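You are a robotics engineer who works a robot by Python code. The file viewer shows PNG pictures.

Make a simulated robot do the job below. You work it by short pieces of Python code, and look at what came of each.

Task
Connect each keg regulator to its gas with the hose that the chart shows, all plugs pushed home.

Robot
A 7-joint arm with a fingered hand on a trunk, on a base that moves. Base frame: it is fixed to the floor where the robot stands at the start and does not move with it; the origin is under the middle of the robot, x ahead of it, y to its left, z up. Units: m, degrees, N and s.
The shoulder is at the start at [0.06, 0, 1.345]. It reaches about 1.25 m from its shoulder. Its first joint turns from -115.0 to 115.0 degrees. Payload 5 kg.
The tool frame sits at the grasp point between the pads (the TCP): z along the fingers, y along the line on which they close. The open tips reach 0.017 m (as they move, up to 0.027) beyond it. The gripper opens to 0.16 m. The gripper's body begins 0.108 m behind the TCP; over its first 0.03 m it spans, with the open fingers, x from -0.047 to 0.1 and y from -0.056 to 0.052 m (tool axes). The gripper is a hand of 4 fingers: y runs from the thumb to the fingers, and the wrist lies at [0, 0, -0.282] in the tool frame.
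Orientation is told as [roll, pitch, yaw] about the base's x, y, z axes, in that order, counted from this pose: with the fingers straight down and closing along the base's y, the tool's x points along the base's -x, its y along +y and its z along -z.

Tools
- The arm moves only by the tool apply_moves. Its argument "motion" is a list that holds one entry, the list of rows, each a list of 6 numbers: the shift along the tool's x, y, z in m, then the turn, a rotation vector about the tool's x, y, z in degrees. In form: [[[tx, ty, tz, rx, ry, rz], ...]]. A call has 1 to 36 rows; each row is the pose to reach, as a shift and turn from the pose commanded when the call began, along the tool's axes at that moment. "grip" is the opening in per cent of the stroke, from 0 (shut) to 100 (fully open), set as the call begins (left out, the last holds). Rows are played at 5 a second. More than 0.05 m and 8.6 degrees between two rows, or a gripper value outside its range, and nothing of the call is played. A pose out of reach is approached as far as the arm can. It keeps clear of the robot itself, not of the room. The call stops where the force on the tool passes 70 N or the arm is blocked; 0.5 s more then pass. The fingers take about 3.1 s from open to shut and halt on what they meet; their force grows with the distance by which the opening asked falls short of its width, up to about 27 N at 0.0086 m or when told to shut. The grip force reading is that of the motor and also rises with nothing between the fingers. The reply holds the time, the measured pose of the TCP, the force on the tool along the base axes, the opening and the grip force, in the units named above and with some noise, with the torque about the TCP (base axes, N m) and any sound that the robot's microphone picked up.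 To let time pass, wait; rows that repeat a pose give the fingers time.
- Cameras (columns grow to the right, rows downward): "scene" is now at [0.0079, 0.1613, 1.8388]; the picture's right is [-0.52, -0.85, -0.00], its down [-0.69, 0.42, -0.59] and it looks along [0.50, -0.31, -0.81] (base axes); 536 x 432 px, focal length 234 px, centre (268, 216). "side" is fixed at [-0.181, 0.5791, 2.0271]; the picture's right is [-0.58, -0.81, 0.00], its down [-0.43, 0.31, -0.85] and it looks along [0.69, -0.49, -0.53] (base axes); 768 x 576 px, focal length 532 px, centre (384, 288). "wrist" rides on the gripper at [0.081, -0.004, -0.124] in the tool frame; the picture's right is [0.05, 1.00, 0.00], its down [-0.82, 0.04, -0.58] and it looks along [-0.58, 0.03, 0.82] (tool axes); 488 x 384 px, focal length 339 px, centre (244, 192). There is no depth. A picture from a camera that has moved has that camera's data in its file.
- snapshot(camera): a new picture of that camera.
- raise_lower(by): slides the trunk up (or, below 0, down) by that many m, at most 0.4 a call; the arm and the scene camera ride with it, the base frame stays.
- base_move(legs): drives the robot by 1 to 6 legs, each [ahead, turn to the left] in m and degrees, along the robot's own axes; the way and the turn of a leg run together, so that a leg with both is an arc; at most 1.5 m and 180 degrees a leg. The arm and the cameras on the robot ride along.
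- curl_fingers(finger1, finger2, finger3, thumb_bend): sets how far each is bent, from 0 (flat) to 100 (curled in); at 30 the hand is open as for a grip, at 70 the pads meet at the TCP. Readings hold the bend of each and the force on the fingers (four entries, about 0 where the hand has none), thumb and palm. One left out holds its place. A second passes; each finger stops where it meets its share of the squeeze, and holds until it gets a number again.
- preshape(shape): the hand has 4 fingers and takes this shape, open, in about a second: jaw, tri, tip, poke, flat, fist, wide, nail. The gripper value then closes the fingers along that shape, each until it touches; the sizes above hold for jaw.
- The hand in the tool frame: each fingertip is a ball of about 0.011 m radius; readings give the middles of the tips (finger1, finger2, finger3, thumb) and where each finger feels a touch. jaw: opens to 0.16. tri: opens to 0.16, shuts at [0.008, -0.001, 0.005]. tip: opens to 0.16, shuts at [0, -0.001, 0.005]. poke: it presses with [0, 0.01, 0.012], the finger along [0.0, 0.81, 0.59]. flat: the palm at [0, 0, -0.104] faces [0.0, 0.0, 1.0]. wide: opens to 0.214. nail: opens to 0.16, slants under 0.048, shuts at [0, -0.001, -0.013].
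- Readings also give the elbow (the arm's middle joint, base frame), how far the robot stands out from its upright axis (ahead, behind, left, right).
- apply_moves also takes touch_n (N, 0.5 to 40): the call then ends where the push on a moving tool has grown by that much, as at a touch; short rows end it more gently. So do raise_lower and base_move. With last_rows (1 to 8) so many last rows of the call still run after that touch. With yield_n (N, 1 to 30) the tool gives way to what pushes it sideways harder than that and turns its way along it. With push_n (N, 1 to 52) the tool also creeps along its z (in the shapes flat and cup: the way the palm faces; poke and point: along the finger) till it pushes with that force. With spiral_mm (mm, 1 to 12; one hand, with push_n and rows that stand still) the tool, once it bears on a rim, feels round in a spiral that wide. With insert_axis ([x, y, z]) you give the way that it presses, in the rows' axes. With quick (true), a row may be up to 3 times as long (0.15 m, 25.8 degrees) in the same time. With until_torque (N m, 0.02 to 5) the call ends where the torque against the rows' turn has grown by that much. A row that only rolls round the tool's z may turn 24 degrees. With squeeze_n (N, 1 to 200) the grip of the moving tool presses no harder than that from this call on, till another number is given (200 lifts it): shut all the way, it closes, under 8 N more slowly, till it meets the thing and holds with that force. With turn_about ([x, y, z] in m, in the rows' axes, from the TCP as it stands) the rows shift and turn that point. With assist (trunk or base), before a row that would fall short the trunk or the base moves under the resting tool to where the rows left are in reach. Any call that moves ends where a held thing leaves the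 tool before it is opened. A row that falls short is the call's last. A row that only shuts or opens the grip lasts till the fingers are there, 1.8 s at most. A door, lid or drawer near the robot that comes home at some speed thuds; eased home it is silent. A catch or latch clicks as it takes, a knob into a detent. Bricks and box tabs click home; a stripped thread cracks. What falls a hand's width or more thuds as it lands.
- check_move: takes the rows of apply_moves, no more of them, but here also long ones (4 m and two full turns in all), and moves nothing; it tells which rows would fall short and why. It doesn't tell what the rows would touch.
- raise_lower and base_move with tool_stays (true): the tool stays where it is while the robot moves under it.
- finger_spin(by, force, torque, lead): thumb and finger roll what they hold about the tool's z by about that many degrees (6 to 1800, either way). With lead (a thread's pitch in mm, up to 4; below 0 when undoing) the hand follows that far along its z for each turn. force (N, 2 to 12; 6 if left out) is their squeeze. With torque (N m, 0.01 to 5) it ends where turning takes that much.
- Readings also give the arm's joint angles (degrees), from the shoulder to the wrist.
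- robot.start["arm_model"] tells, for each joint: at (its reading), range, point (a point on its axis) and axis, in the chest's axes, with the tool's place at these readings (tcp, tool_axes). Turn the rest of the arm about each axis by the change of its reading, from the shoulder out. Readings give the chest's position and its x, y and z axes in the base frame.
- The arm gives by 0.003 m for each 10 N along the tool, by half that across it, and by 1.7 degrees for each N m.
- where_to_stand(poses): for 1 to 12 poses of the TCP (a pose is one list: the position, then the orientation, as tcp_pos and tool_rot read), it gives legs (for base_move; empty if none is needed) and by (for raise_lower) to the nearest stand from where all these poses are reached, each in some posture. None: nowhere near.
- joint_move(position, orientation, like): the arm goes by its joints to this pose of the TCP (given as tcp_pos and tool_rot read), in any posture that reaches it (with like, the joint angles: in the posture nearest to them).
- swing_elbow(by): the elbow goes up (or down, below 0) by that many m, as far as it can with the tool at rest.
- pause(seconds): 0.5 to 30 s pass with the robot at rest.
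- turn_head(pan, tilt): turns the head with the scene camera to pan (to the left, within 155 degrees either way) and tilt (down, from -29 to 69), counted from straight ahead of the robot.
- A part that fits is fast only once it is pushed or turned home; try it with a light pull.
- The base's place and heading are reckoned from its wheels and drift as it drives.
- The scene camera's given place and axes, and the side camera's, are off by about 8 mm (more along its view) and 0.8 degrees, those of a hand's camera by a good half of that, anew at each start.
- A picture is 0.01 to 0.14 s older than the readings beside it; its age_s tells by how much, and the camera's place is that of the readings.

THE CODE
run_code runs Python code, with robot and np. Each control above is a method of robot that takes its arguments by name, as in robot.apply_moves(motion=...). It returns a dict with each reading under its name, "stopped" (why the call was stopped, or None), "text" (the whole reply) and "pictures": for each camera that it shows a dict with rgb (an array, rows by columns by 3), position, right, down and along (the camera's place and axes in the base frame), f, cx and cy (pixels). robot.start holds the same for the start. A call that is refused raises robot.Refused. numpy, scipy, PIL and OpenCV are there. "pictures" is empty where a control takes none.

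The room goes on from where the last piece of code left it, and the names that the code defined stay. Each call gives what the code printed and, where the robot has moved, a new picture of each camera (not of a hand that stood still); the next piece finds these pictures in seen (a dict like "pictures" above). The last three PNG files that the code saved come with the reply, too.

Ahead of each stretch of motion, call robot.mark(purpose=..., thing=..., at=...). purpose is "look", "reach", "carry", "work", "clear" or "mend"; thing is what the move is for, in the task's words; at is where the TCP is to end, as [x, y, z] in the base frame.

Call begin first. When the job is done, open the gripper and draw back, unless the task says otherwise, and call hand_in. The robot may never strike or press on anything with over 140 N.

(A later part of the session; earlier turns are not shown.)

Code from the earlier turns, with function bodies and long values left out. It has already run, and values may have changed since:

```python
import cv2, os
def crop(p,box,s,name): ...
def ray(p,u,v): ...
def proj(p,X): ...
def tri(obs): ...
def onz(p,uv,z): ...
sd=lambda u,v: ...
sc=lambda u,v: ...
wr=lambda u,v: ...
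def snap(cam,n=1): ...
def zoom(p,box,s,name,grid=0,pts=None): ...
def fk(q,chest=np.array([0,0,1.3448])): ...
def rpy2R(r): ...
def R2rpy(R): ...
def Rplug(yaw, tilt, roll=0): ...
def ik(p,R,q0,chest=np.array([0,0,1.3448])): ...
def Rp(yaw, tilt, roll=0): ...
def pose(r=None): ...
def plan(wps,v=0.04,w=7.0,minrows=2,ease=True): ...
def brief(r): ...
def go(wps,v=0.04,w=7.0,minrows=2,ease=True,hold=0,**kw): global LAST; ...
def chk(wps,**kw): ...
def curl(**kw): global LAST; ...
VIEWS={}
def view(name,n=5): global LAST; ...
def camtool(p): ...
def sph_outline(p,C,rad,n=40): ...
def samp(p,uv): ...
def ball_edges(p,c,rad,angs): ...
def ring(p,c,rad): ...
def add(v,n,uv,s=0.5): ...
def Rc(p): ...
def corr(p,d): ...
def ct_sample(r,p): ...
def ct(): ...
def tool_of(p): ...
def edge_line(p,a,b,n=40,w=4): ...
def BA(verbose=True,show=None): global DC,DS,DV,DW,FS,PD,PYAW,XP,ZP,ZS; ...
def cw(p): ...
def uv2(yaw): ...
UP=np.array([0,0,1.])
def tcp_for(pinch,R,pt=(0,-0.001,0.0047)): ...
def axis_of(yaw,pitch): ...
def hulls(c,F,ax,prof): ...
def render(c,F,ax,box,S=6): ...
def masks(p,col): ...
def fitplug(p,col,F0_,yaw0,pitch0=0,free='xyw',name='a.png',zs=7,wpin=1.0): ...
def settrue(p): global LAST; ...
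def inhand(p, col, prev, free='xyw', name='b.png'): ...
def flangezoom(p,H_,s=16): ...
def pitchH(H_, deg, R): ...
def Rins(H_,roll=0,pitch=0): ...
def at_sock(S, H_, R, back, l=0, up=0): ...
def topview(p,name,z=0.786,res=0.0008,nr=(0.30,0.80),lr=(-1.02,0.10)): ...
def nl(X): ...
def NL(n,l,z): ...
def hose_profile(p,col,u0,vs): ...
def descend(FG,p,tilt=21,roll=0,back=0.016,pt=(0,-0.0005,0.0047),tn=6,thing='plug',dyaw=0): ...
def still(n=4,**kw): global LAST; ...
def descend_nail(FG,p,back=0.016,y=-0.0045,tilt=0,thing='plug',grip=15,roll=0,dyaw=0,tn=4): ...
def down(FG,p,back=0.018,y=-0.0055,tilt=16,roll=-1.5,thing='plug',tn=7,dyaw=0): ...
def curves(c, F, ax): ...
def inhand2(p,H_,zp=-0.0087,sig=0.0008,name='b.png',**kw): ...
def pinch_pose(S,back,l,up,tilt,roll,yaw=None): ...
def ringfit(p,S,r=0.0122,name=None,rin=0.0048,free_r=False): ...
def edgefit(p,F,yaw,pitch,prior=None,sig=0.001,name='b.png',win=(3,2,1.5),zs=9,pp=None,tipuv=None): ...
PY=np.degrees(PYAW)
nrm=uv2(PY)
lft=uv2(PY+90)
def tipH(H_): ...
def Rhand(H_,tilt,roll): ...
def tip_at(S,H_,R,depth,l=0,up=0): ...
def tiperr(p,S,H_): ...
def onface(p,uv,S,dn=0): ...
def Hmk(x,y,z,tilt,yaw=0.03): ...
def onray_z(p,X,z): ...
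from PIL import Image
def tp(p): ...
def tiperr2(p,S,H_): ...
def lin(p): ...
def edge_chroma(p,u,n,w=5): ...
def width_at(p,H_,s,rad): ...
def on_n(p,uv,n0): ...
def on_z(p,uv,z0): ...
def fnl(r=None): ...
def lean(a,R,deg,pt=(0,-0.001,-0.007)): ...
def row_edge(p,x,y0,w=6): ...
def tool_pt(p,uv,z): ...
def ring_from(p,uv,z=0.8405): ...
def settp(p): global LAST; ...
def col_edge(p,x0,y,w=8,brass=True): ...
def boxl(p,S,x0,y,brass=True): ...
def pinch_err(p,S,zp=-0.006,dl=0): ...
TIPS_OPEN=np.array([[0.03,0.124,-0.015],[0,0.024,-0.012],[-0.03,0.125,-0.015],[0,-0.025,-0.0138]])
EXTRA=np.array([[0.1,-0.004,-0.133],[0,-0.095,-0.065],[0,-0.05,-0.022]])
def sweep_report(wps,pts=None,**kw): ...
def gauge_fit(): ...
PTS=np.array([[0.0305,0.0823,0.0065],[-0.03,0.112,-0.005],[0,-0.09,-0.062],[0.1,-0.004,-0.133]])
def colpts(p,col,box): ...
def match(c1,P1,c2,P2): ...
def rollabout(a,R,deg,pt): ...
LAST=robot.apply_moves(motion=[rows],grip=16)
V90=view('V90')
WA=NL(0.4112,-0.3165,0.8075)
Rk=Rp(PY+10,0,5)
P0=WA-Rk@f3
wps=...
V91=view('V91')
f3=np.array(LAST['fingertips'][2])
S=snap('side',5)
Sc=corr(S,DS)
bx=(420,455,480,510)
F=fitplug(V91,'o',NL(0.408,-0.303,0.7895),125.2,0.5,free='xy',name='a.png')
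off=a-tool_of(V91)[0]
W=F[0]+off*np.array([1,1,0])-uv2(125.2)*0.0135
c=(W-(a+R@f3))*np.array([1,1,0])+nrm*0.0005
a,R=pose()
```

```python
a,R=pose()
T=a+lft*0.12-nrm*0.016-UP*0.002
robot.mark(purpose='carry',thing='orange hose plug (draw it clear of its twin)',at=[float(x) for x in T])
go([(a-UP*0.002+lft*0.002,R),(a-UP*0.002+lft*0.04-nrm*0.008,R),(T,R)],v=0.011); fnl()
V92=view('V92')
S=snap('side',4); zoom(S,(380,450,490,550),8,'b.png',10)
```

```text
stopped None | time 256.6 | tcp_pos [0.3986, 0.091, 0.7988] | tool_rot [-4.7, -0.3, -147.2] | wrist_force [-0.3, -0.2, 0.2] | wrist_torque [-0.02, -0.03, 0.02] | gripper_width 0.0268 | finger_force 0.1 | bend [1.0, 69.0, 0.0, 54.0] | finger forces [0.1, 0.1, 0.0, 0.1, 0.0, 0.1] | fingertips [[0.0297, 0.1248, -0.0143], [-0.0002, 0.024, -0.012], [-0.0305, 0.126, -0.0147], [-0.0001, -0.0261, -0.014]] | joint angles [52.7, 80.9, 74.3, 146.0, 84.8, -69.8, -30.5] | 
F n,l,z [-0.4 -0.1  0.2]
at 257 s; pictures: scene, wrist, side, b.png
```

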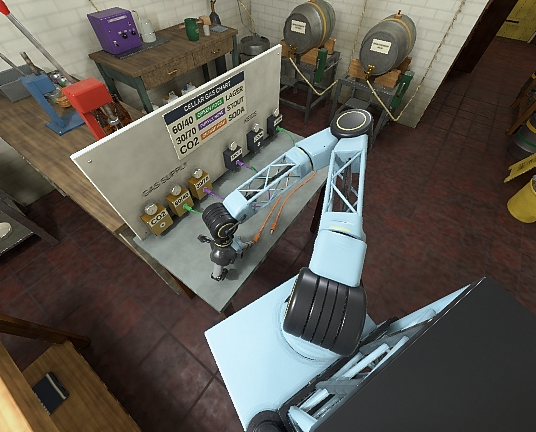

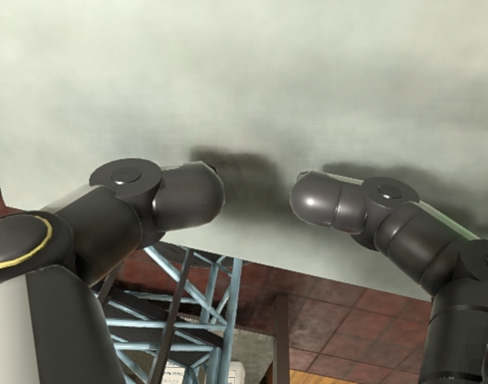

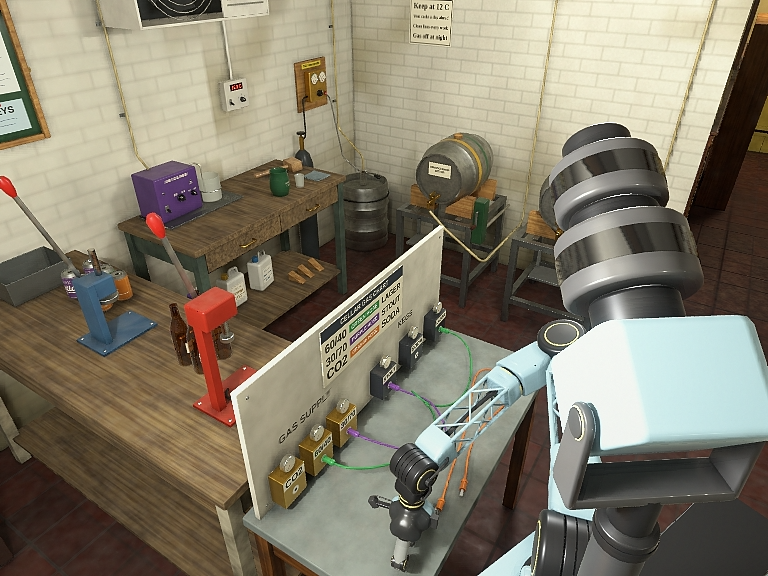

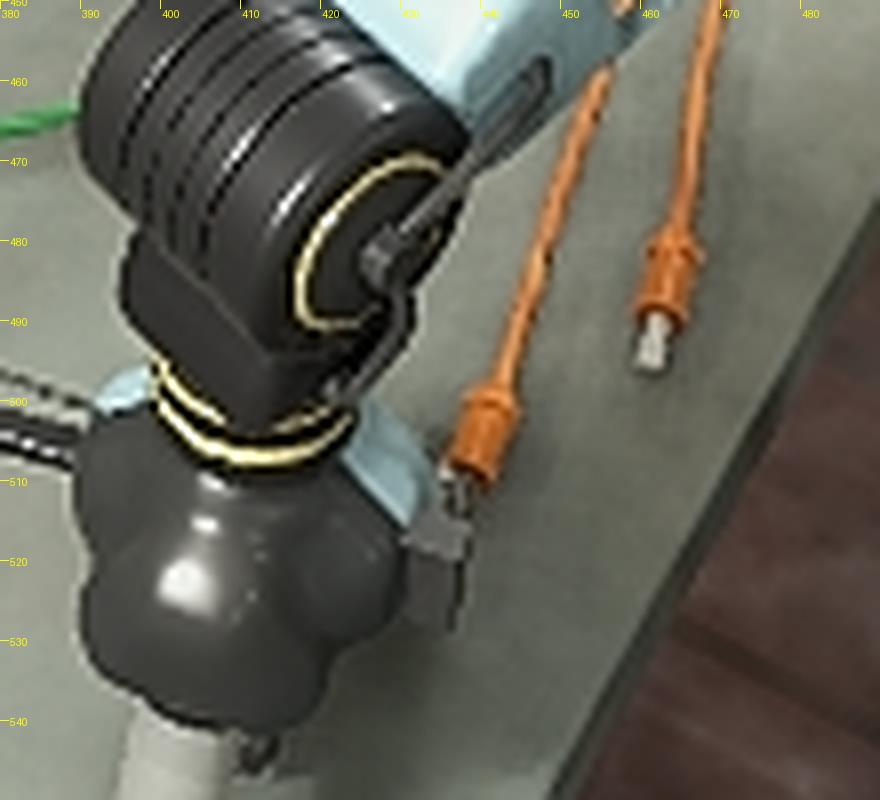

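```python
Sc=corr(S,DS)
def sz(uv,z): o,d=ray(Sc,*uv); return nl(o+d*(z-o[2])/d[2]).round(4)
print([sz(uv,0.7895) for uv in [(438.8,509.3),(442.3,498.5),(462.6,489.3),(465.2,478.5)]],sz((448,480),0.784))
M=match(Sc,colpts(S,'g',(330,455,392,472)),cw(V90),colpts(V90,'g',(240,235,400,384))[::2])
for l0 in np.arange(-0.32,-0.15,0.02):
    k=(np.abs(M[:,1]-l0)<0.006)
    if k.sum(): print(round(l0,2),k.sum(),np.median(M[k],0).round(3),M[k].std(0).round(3))
```

```text
[array([ 0.3966, -0.2236,  0.7895]), array([ 0.4036, -0.258 ,  0.7895]), array([ 0.3697, -0.3136,  0.7895]), array([ 0.3785, -0.3498,  0.7895])] [ 0.4186 -0.3239  0.784 ]
-0.26 84 [ 0.575 -0.258  0.817] [0.012 0.003 0.012]
-0.24 529 [ 0.627 -0.239  0.785] [0.024 0.003 0.019]
-0.22 909 [ 0.624 -0.22   0.805] [0.021 0.003 0.014]
-0.2 1045 [ 0.631 -0.2    0.821] [0.018 0.003 0.011]
-0.18 1159 [ 0.645 -0.18   0.834] [0.018 0.003 0.009]
-0.16 791 [ 0.66  -0.161  0.849] [0.015 0.003 0.006]
at 257 s; pictures: none, as the robot has not moved
```

```python
FG=(NL(0.3955,-0.222,0.7895),124.0,0.5)
a,R=settp(V92)
Rg=Rp(FG[1],25,-4); G=FG[0]-uv2(FG[1])*0.02; G[2]=0.7935; T=tcp_for(G,Rg,(0,-0.003,-0.0135))+UP*0.036
wps=[(a+UP*0.022+nrm*0.004,Rp(PY+13,0,3)),(NL(0.412,-0.15,0.835),Rp(PY+55,7,-2)),(T,Rg)]
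print(nl(T)); sweep_report(wps,TIPS_OPEN[[0,2,3]],v=0.025,w=7); chk(wps,v=0.025,w=7)
```

```text
[ 0.4021 -0.2353  0.8175]
[ 458 -185  815] [ 399 -198  815] [400 -45 825]
[ 466 -183  830] [ 408 -198  830] [402 -46 837]
[ 482 -181  836] [ 426 -203  835] [402 -52 841]
[ 495 -183  841] [ 442 -211  839] [401 -64 844]
[ 505 -188  846] [ 456 -221  842] [399 -79 846]
[ 514 -192  850] [ 469 -231  845] [396 -97 847]
[ 522 -196  854] [ 481 -240  848] [ 394 -114  848]
[ 527 -198  857] [ 492 -246  850] [ 391 -131  848]
[ 531 -198  858] [ 501 -249  849] [ 389 -146  848]
[ 534 -197  857] [ 510 -251  846] [ 387 -160  847]
[ 535 -196  857] [ 517 -252  843] [ 385 -174  846]
[ 535 -195  856] [ 523 -252  840] [ 384 -189  844]
[ 533 -194  855] [ 528 -251  837] [ 382 -203  841]
[ 530 -193  855] [ 530 -249  834] [ 381 -217  838]
[ 525 -192  854] [ 532 -247  831] [ 379 -231  834]
[ 520 -191  853] [ 531 -245  828] [ 378 -241  830]
[ 517 -191  852] [ 531 -244  827] [ 378 -246  828]
every row is in reach
fingertips at the last pose, as now bent (base frame): [[0.55, 0.025, 0.851], [0.483, -0.052, 0.829], [0.583, -0.018, 0.827], [0.442, -0.08, 0.827]]
at 257 s; pictures: scene, wrist, side
```

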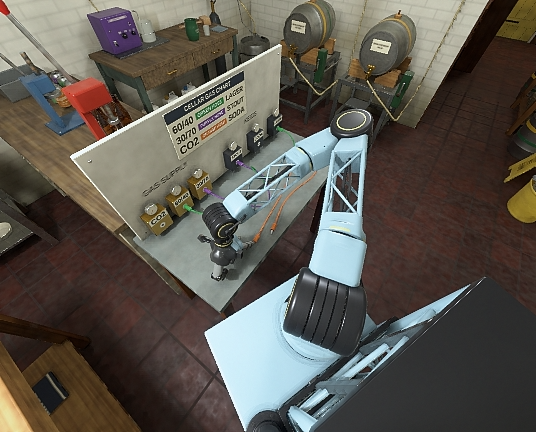

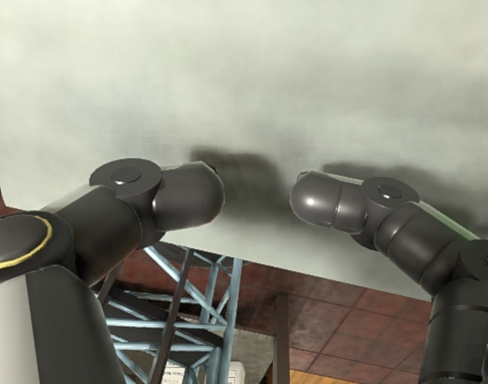

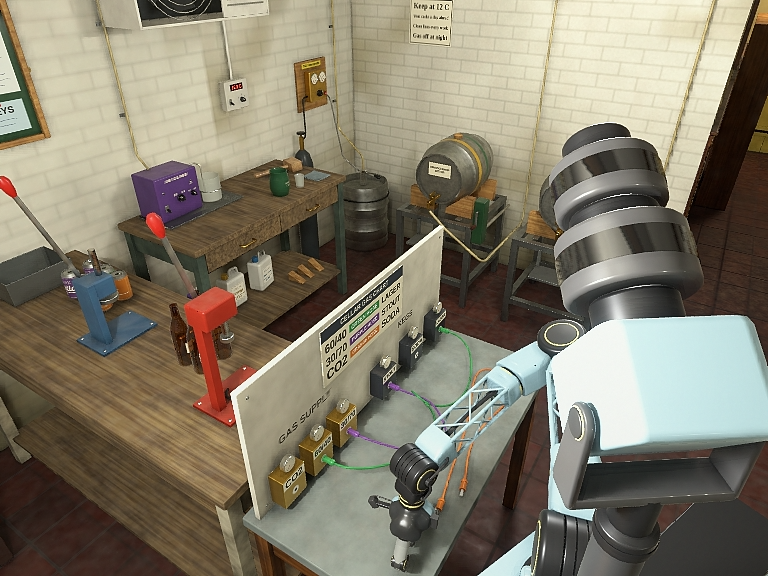

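```python
import inspect
robot.mark(purpose='reach',thing='orange hose plug',at=[float(x) for x in T])
go(wps,v=0.025,w=7)
V93=view('V93')
FG=fitplug(V93,'o',FG[0],FG[1],0.5); FG=fitplug(V93,'o',FG[0],FG[1],0.5); print(nl(FG[0]),FG)
zoom(V93,(0,0,488,384),2,'b.png',50)
```

```text
stopped None | time 260.6 | tcp_pos [0.4609, -0.0586, 0.8179] | tool_rot [4.6, 24.9, -54.1] | wrist_force [0.0, -0.5, -0.1] | wrist_torque [0.01, 0.0, 0.02] | gripper_width 0.0268 | finger_force 0.1 | bend [1.0, 69.0, 1.0, 54.0] | finger forces [0.0, 0.1, 0.0, 0.0, 0.0, 0.0] | fingertips [[0.0297, 0.1248, -0.0143], [-0.0002, 0.024, -0.012], [-0.0295, 0.1251, -0.0149], [-0.0001, -0.0261, -0.014]] | joint angles [80.1, 87.0, 78.2, 129.5, 109.4, -69.8, -172.2] | 
[ 0.3973 -0.2204  0.7895] (array([ 0.4516, -0.0499,  0.7895]), np.float64(121.7707679473356), np.float64(0.5))
at 261 s; pictures: scene, wrist, side, a.png, b.png
```

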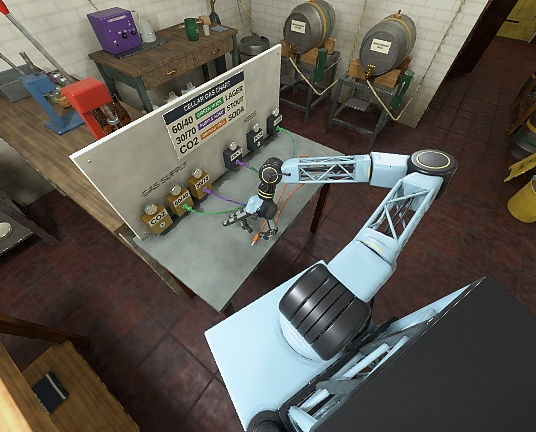

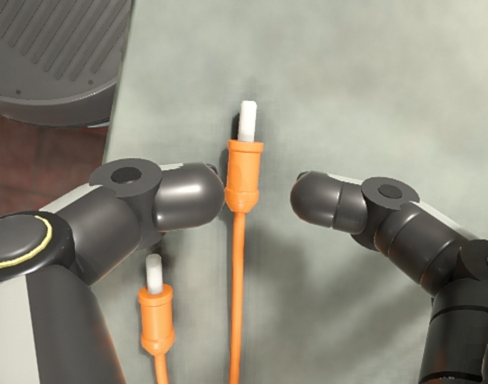

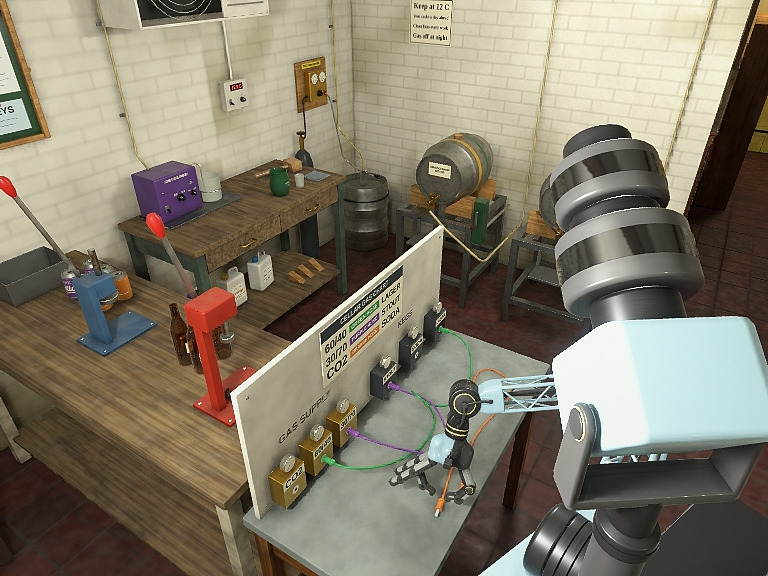

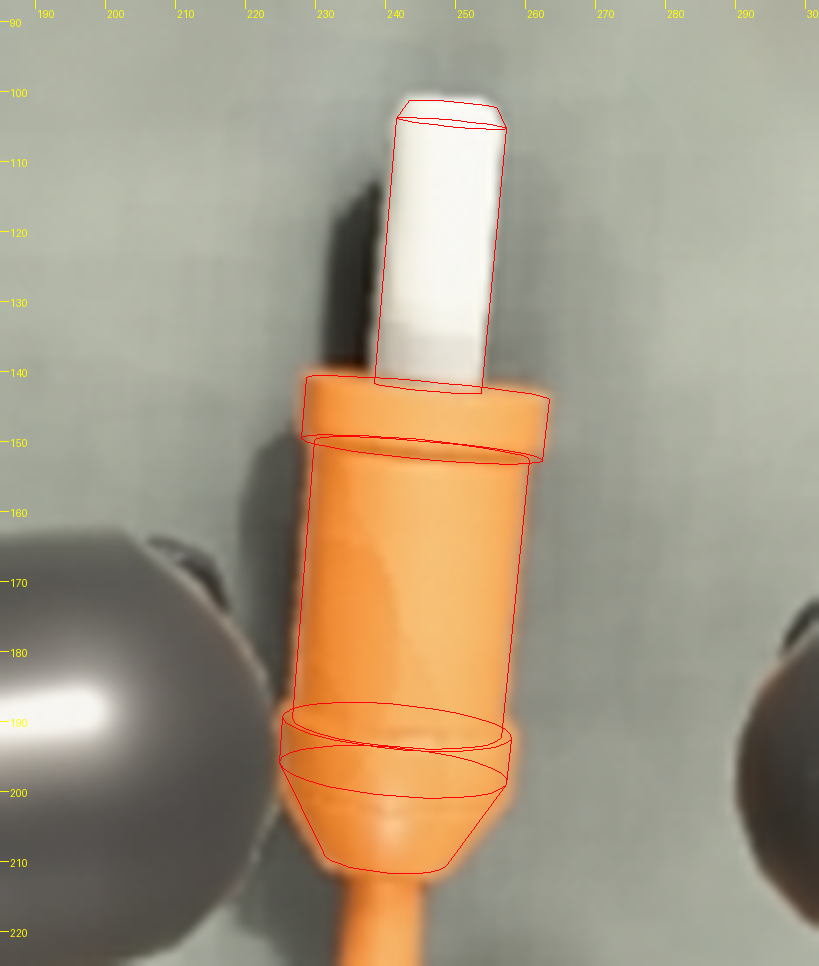

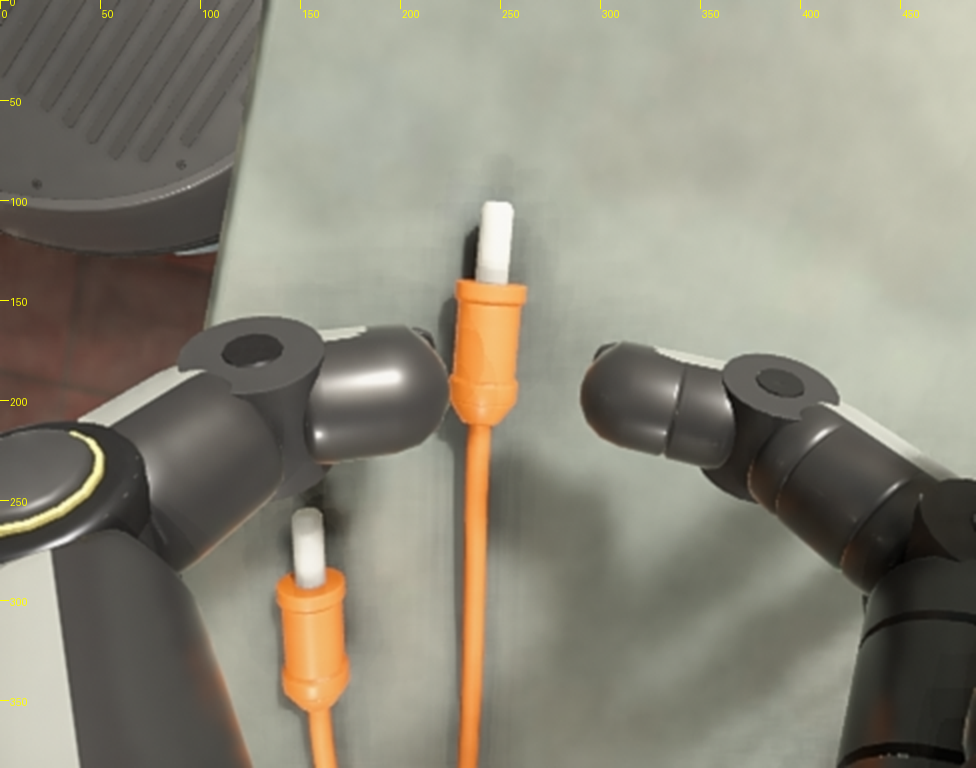

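```python
a,R=settp(V93); off=a-tool_of(V93)[0]; print(off)
yaw=FG[1]; Rg=Rp(yaw,25.5,-4.2); G=FG[0]+off*[1,1,0]-uv2(yaw)*0.0192; G[2]=0.7935; T=tcp_for(G,Rg,(0,-0.003,-0.0135))
for q in np.array(LAST['fingertips']): print(nl(T+Rg@q).round(4))
print(Sc.keys())
S2=dict(Sc); S2['rgb']=np.mean([robot.snapshot(camera='side')['pictures']['side']['rgb'].astype(float) for i in range(4)],0)
im=topview(S2,None)
for q in np.array(LAST['fingertips']):
    n_,l_,z_=nl(T+Rg@q); cv2.circle(im,(int((0.10-l_)/0.0008),int((0.8-n_)/0.0008)),14,(255,0,0),1)
Image.fromarray(im).save('a.png')
zoom(S2,(250,280,560,576),3.5,'b.png',20)
print(chk([(T+UP*0.02,Rg),(T-UP*0.008,Rg)]))
```

```text
[-0.0006  0.0011 -0.0003]
[ 0.521  -0.1921  0.8163]
[ 0.4269 -0.2334  0.794 ]
[ 0.5315 -0.2448  0.7915]
[ 0.3775 -0.2421  0.7922]
dict_keys(['position', 'right', 'down', 'along', 'f', 'cx', 'cy', 'age_s', 'rgb'])
every row is in reach
fingertips at the last pose, as now bent (base frame): [[0.554, 0.023, 0.807], [0.484, -0.052, 0.785], [0.585, -0.022, 0.782], [0.442, -0.079, 0.783]]
None
at 261 s; pictures: scene, wrist, side, a.png, b.png
```

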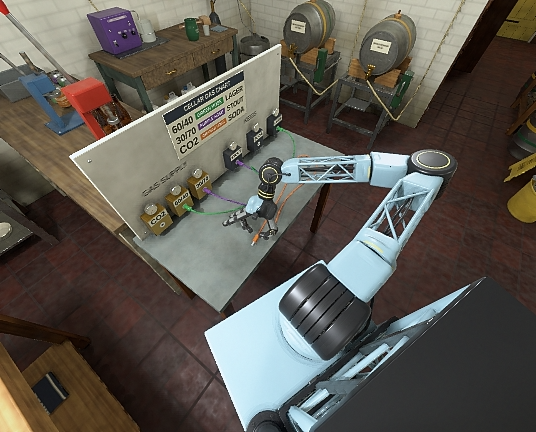

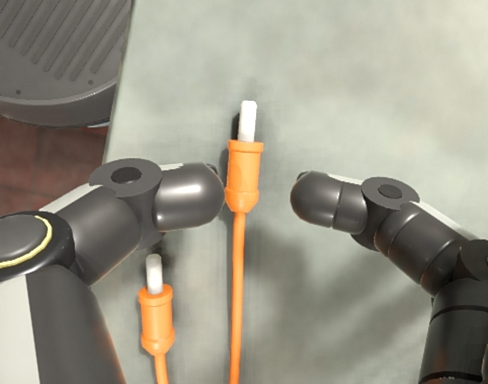

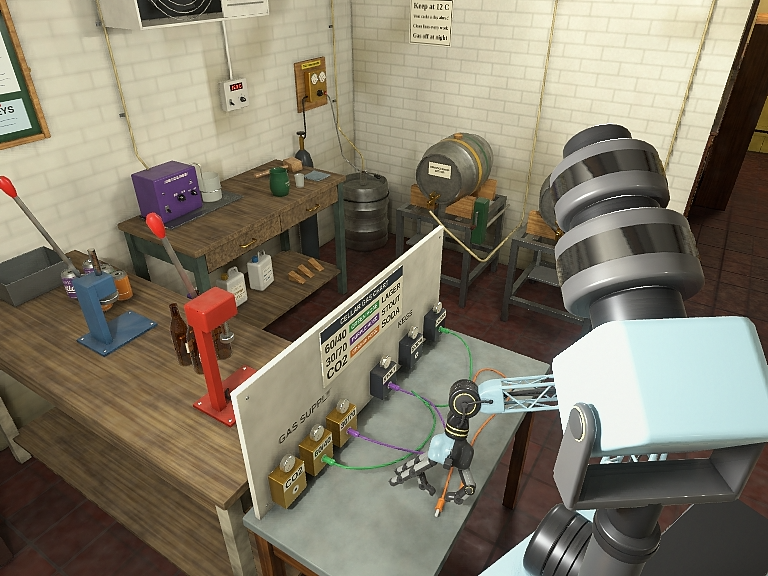

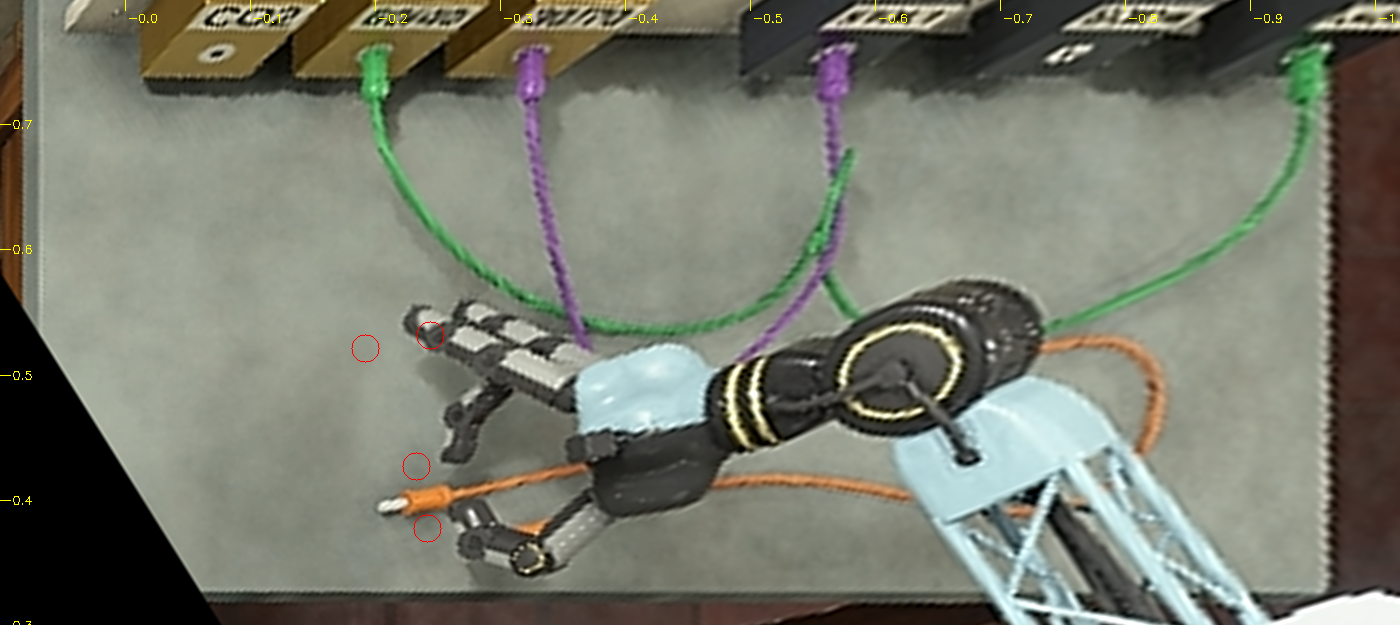

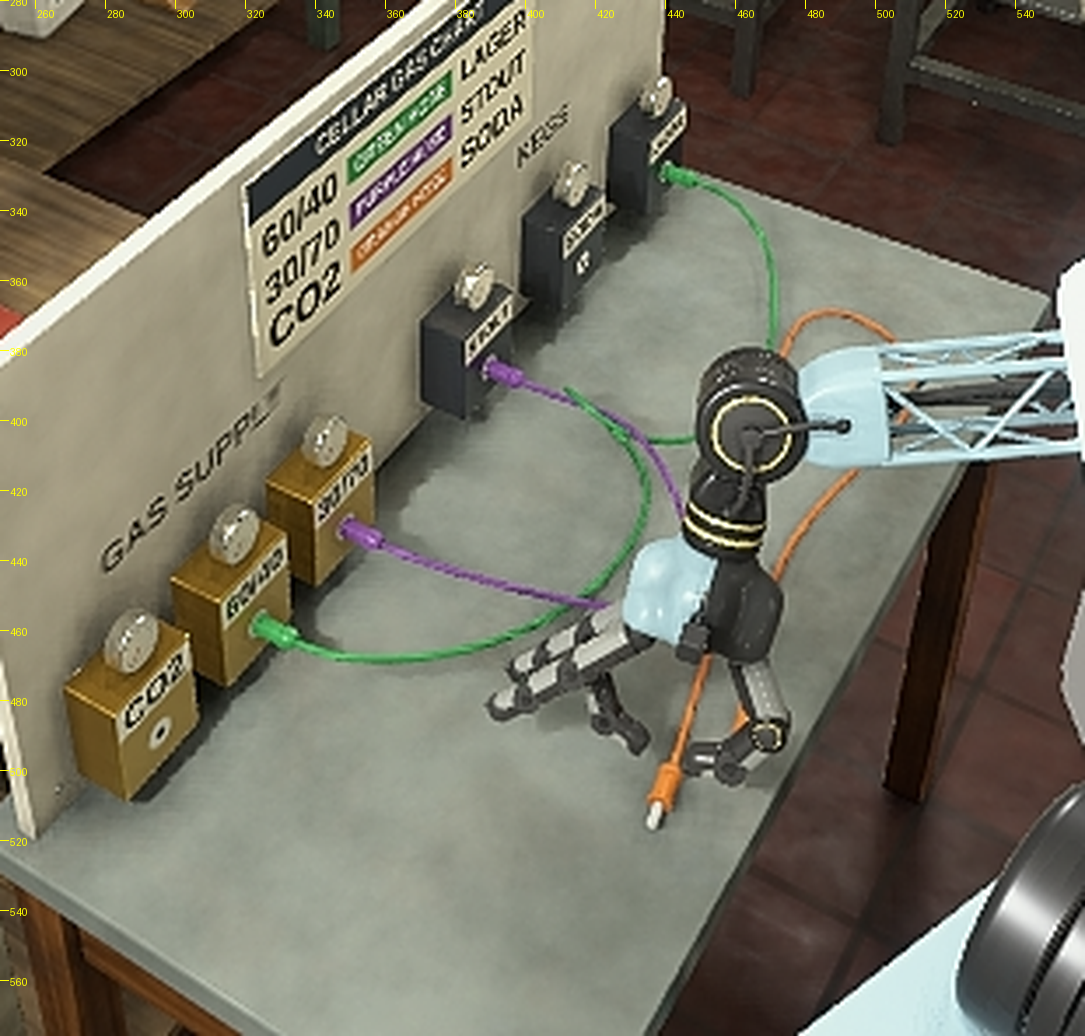

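```python
robot.mark(purpose='reach',thing='orange hose plug',at=[float(x) for x in T])
go([(T+UP*0.02,Rg),(T-UP*0.008,Rg)],v=0.004,touch_n=7,ease=False)
V94=view('V94')
FG2=fitplug(V94,'o',FG[0],FG[1],0.5); print(nl(FG2[0]),FG2)
a,R=tool_of(V94); print('plug in tool',R.T@(FG2[0]-a), R.T@axis_of(FG2[1],0.5))
zoom(V94,(0,0,488,384),2,'b.png',50)
```

```text
stopped stopped in row 11: the force on the tool changed by as much as was asked; the commanded pose now lies on the row's line, as far along as the tool got | time 263.3 | tcp_pos [0.4628, -0.0598, 0.7834] | tool_rot [4.2, 25.5, -56.5] | wrist_force [0.4, -0.4, 2.0] | wrist_torque [-0.06, 0.04, 0.04] | gripper_width 0.0269 | finger_force 0.1 | bend [1.0, 69.0, 0.0, 54.0] | finger forces [0.0, 0.0, 0.1, 0.0, 2.1, 0.0] | fingertips [[0.0297, 0.1248, -0.0143], [-0.0002, 0.024, -0.012], [-0.0295, 0.1251, -0.0149], [-0.0001, -0.0261, -0.014]] | joint angles [80.1, 89.5, 74.8, 128.5, 105.9, -68.1, -170.7] | 
  >> touch: [-, -, -, [-0.0072, -0.0272, -0.003]]
  >> stopped in row 11: the force on the tool changed by as much as was asked; the commanded pose now lies on the row's line, as far along as the tool got
[ 0.3975 -0.2203  0.7895] (array([ 0.4517, -0.0498,  0.7895]), np.float64(122.05027436814909), np.float64(0.5))
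plug in tool [ 0.0165 -0.0034  0.0003] [ 0.9054 -0.0051  0.4246]
at 263 s; pictures: scene, wrist, side, a.png, b.png
```

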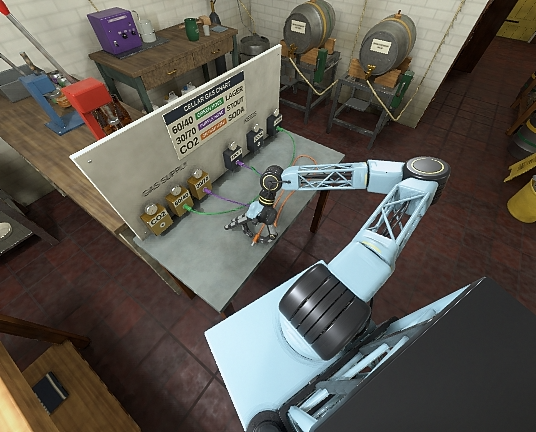

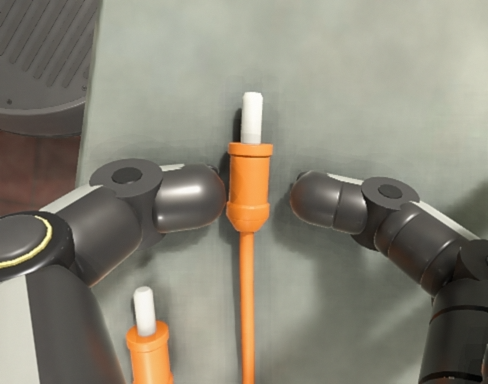

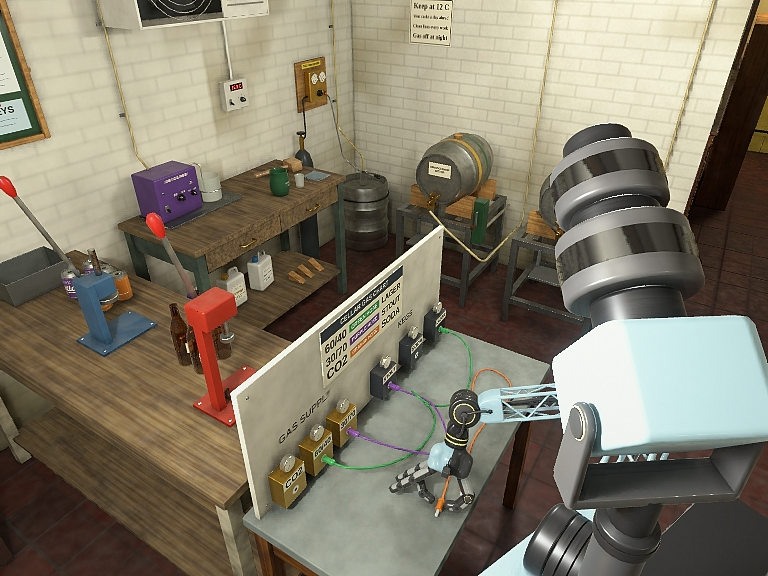

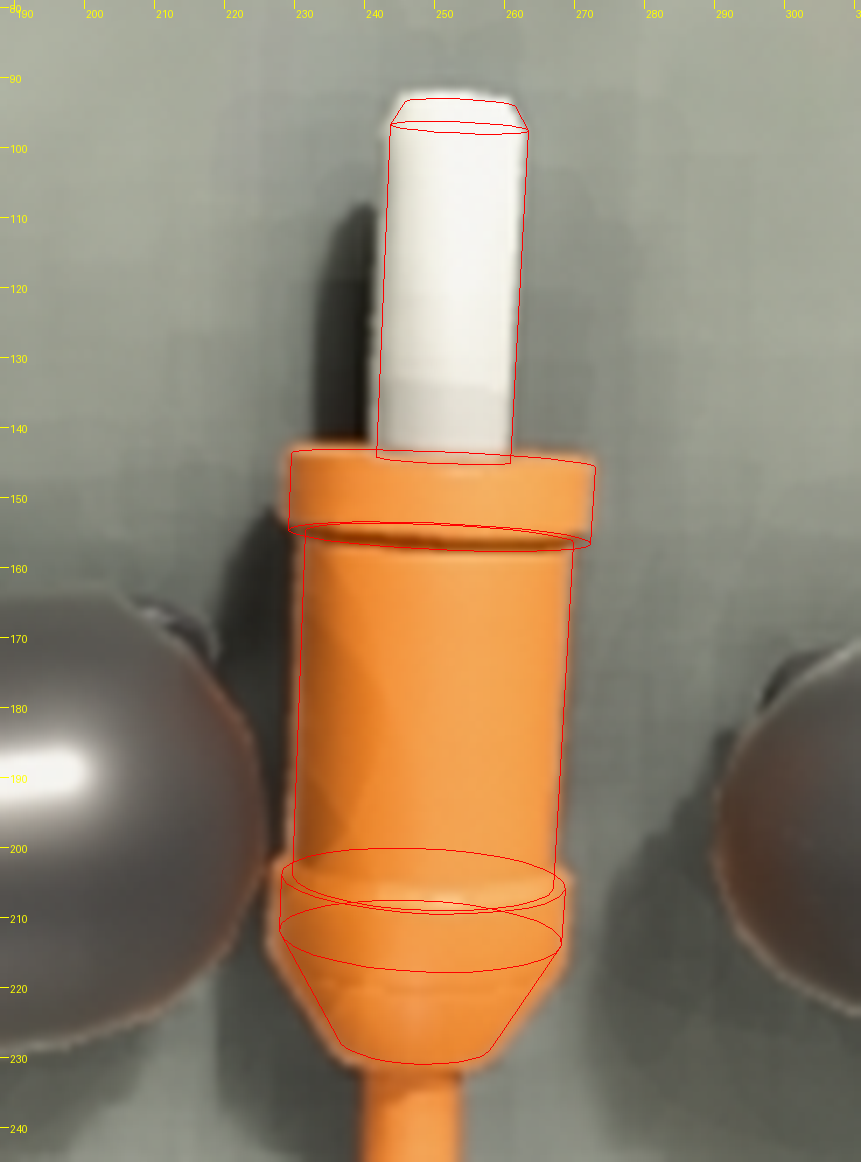

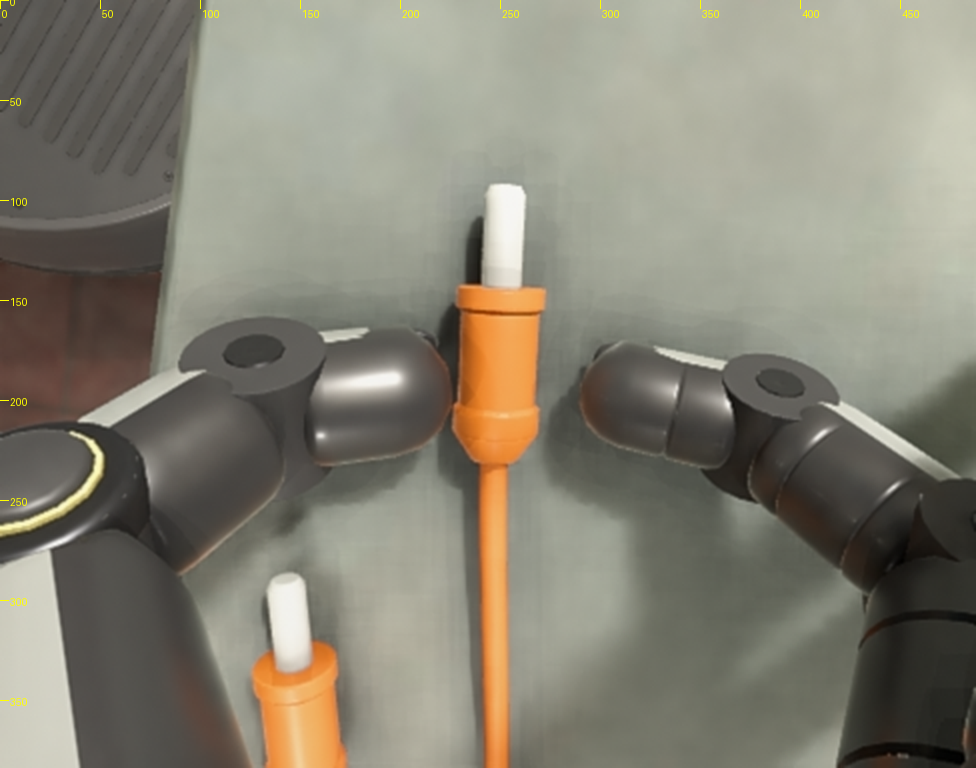

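```python
seenT=set()
for k,p in VIEWS.items():
    t=tuple(np.round(p['tips'][0],3))
    if t not in seenT:
        seenT.add(t); print(k,np.round(p['tips'],4).tolist())
print(TIPS_OPEN, EXTRA, PTS)
```

```text
v0 [[0.0298, 0.1181, -0.0095], [-0.0001, 0.0899, 0.0071], [-0.0297, 0.1174, -0.0098], [0.0001, -0.0934, 0.0033]]
v1 [[0.031, 0.1242, -0.0143], [0.0, 0.0298, 0.0054], [-0.0293, 0.1241, -0.0133], [0.0, -0.032, 0.004]]
Traceback (most recent call last):
  File "code149", line 3, in <module>
    t=tuple(np.round(p['tips'][0],3))
                     ~^^^^^^^^
KeyError: 'tips'
at 263 s; pictures: none, as the robot has not moved
```

```python
for k,p in VIEWS.items():
    if 'tips' not in p: continue
    t=tuple(np.round(p['tips'][0],2))
    if t not in seenT:
        seenT.add(t); print(k,np.round(p['tips'],4).tolist())
print(TIPS_OPEN, EXTRA, PTS)
```

```text
v0 [[0.0298, 0.1181, -0.0095], [-0.0001, 0.0899, 0.0071], [-0.0297, 0.1174, -0.0098], [0.0001, -0.0934, 0.0033]]
v2 [[0.0297, 0.1039, 0.0005], [0.0003, 0.0306, 0.0054], [-0.0294, 0.0767, 0.0123], [-0.0002, -0.0324, 0.004]]
v14 [[0.03, 0.126, -0.0147], [0.0002, 0.0223, -0.0123], [-0.0304, 0.1248, -0.0155], [-0.0003, -0.0252, -0.0145]]
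v15 [[0.0304, 0.1093, -0.0025], [-0.0002, 0.0149, -0.0134], [-0.03, 0.109, -0.0036], [0.0001, -0.0188, -0.0151]]
v16 [[0.0294, 0.0945, 0.0058], [-0.0002, 0.0149, -0.0134], [-0.0298, 0.0953, 0.0045], [0.0001, -0.0188, -0.0151]]
v20 [[0.0301, 0.1251, -0.0151], [0.0004, 0.0233, -0.0122], [-0.03, 0.1221, -0.0129], [0.0009, -0.0255, -0.0138]]
v23 [[0.029, 0.0936, 0.0043], [-0.0001, 0.0138, -0.0104], [-0.0297, 0.0936, 0.0047], [0.0001, -0.0195, -0.0136]]
v34 [[0.0298, 0.1248, -0.0157], [0.0004, 0.023, -0.0116], [-0.0292, 0.1252, -0.0154], [0.0, -0.0253, -0.0138]]
V43 [[0.0293, 0.095, 0.0051], [-0.0003, 0.0149, -0.0108], [-0.0297, 0.0942, 0.0046], [-0.0003, -0.0196, -0.0136]]
V71 [[0.0299, 0.0845, 0.0059], [0.0002, 0.0152, -0.0124], [-0.0293, 0.113, -0.0049], [0.0004, -0.018, -0.0153]]
V72 [[0.0303, 0.0699, 0.0067], [-0.0002, 0.0053, -0.0169], [-0.0293, 0.113, -0.0049], [0.0009, -0.0119, -0.0164]]
[[ 0.03    0.124  -0.015 ]
 [ 0.      0.024  -0.012 ]
 [-0.03    0.125  -0.015 ]
 [ 0.     -0.025  -0.0138]] [[ 0.1   -0.004 -0.133]
 [ 0.    -0.095 -0.065]
 [ 0.    -0.05  -0.022]] [[ 0.0305  0.0823  0.0065]
 [-0.03    0.112  -0.005 ]
 [ 0.     -0.09   -0.062 ]
 [ 0.1    -0.004  -0.133 ]]
at 263 s; pictures: none, as the robot has not moved
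```

```python
robot.mark(purpose='reach',thing='orange hose plug',at=[float(x) for x in T])
still(7,grip=0,push_n=4)
curl(finger1=27)
V95=view('V95')
H=Hmk(0.016,-0.0011,-0.0013,24.2,0)
H=inhand2(V95,H,zp=-0.0075,sig=0.0005)
```

```text
stopped None | time 266.3 | tcp_pos [0.4624, -0.0588, 0.783] | tool_rot [5.6, 25.2, -56.0] | wrist_force [1.2, -0.1, 4.5] | wrist_torque [0.11, -0.51, -0.01] | gripper_width 0.0101 | finger_force 27.2 | bend [26.0, 73.0, 8.0, 58.0] | finger forces [0.0, 20.9, 4.2, 0.0, 20.7, 0.0] | fingertips [[0.0296, 0.0953, 0.0044], [0.0, 0.0145, -0.0118], [-0.03, 0.1177, -0.0095], [0.0001, -0.0174, -0.0133]] | joint angles [80.7, 89.8, 74.9, 129.0, 105.2, -67.3, -171.0] | 
  >> mean force: [1.53, 0.18, 4.66]
  >> touch: [-, [0.0033, 0.0073, -0.0073], [-0.0339, 0.1168, -0.0013], [0.0021, -0.0089, -0.0075]]
stopped None | time 267.2 | tcp_pos [0.4625, -0.0588, 0.7831] | tool_rot [5.6, 25.4, -55.9] | wrist_force [2.0, 0.7, 4.9] | wrist_torque [0.16, -0.54, -0.03] | gripper_width 0.1035 | finger_force 22.9 | bend [27.0, 73.0, 8.0, 58.0] | finger forces [0.0, 20.7, 4.3, 0.0, 20.7, 0.0] | fingertips [[0.0296, 0.0953, 0.0044], [0.0, 0.0145, -0.0118], [-0.03, 0.1177, -0.0095], [0.0001, -0.0174, -0.0133]] | joint angles [80.8, 89.8, 74.9, 129.0, 105.2, -67.3, -171.1] | 
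  >> mean force: [1.49, 0.24, 4.29]
  >> touch: [-, [0.003, 0.0079, -0.0076], [-0.0343, 0.1175, -0.0007], [0.0022, -0.0097, -0.0082]]
edgefit [ 0.4526 -0.047   0.7922] [121.5   0.3] sd [0.09 0.05 0.54 0.27 0.43] rms 1.19 n 42
  in hand [ 0.018  -0.0008 -0.0018] [0.9064 0.0008 0.4225] tilt 25.0 at pinch [ 0.     -0.0008 -0.0101] tip [ 0.0364 -0.0007  0.0068]
at 267 s; pictures: scene, wrist, side, b.png
```

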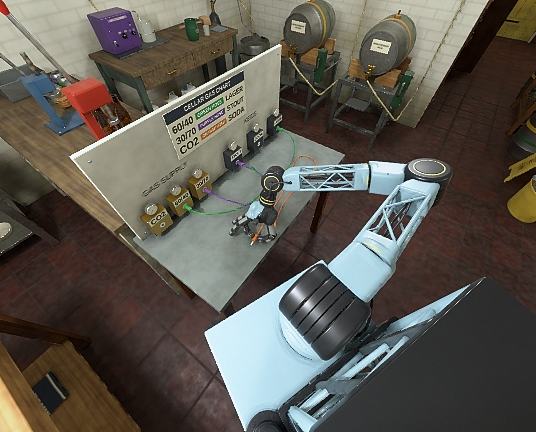

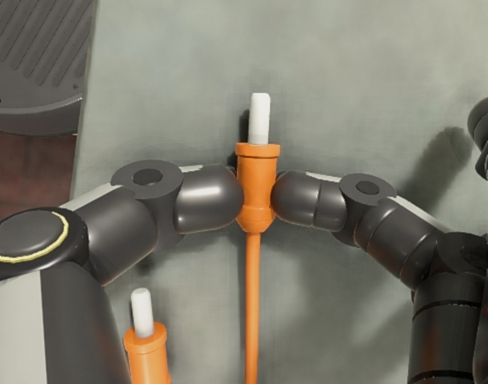

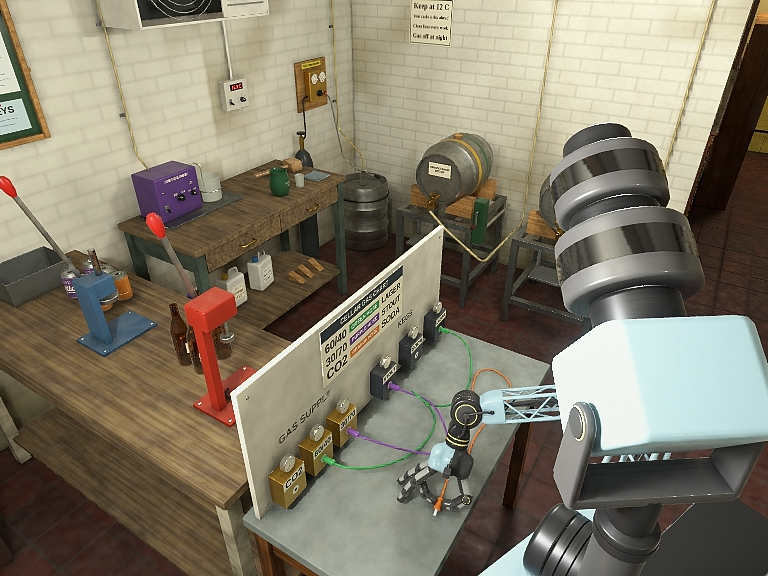

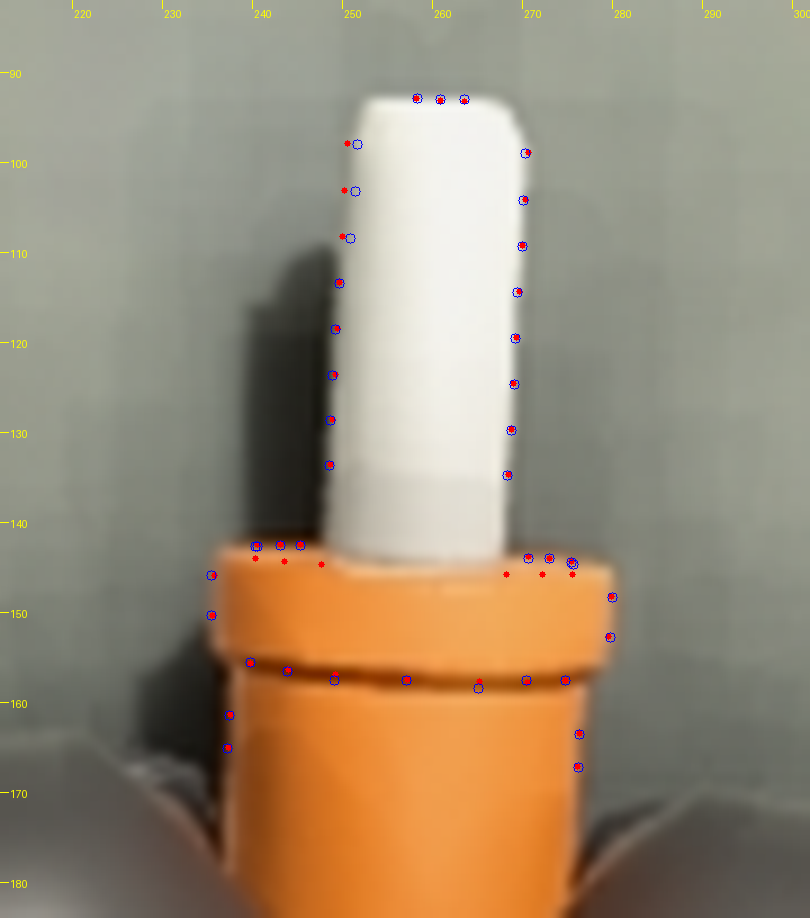

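```python
S2=dict(Sc); S2['rgb']=np.mean([robot.snapshot(camera='side')['pictures']['side']['rgb'].astype(float) for i in range(4)],0)
topview(S2,'a.png')
ps=[robot.snapshot(camera='scene')['pictures']['scene'] for i in range(6)]
C2=dict(ps[-1]); C2['rgb']=np.mean([p['rgb'].astype(float) for p in ps],0)
topview(C2,'b.png')
zoom(S2,(380,320,560,540),5,'c.png',20)
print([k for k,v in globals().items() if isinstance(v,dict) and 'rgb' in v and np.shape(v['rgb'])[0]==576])
```

```text
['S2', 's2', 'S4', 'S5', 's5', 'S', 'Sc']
at 267 s; pictures: a.png, b.png, c.png
```

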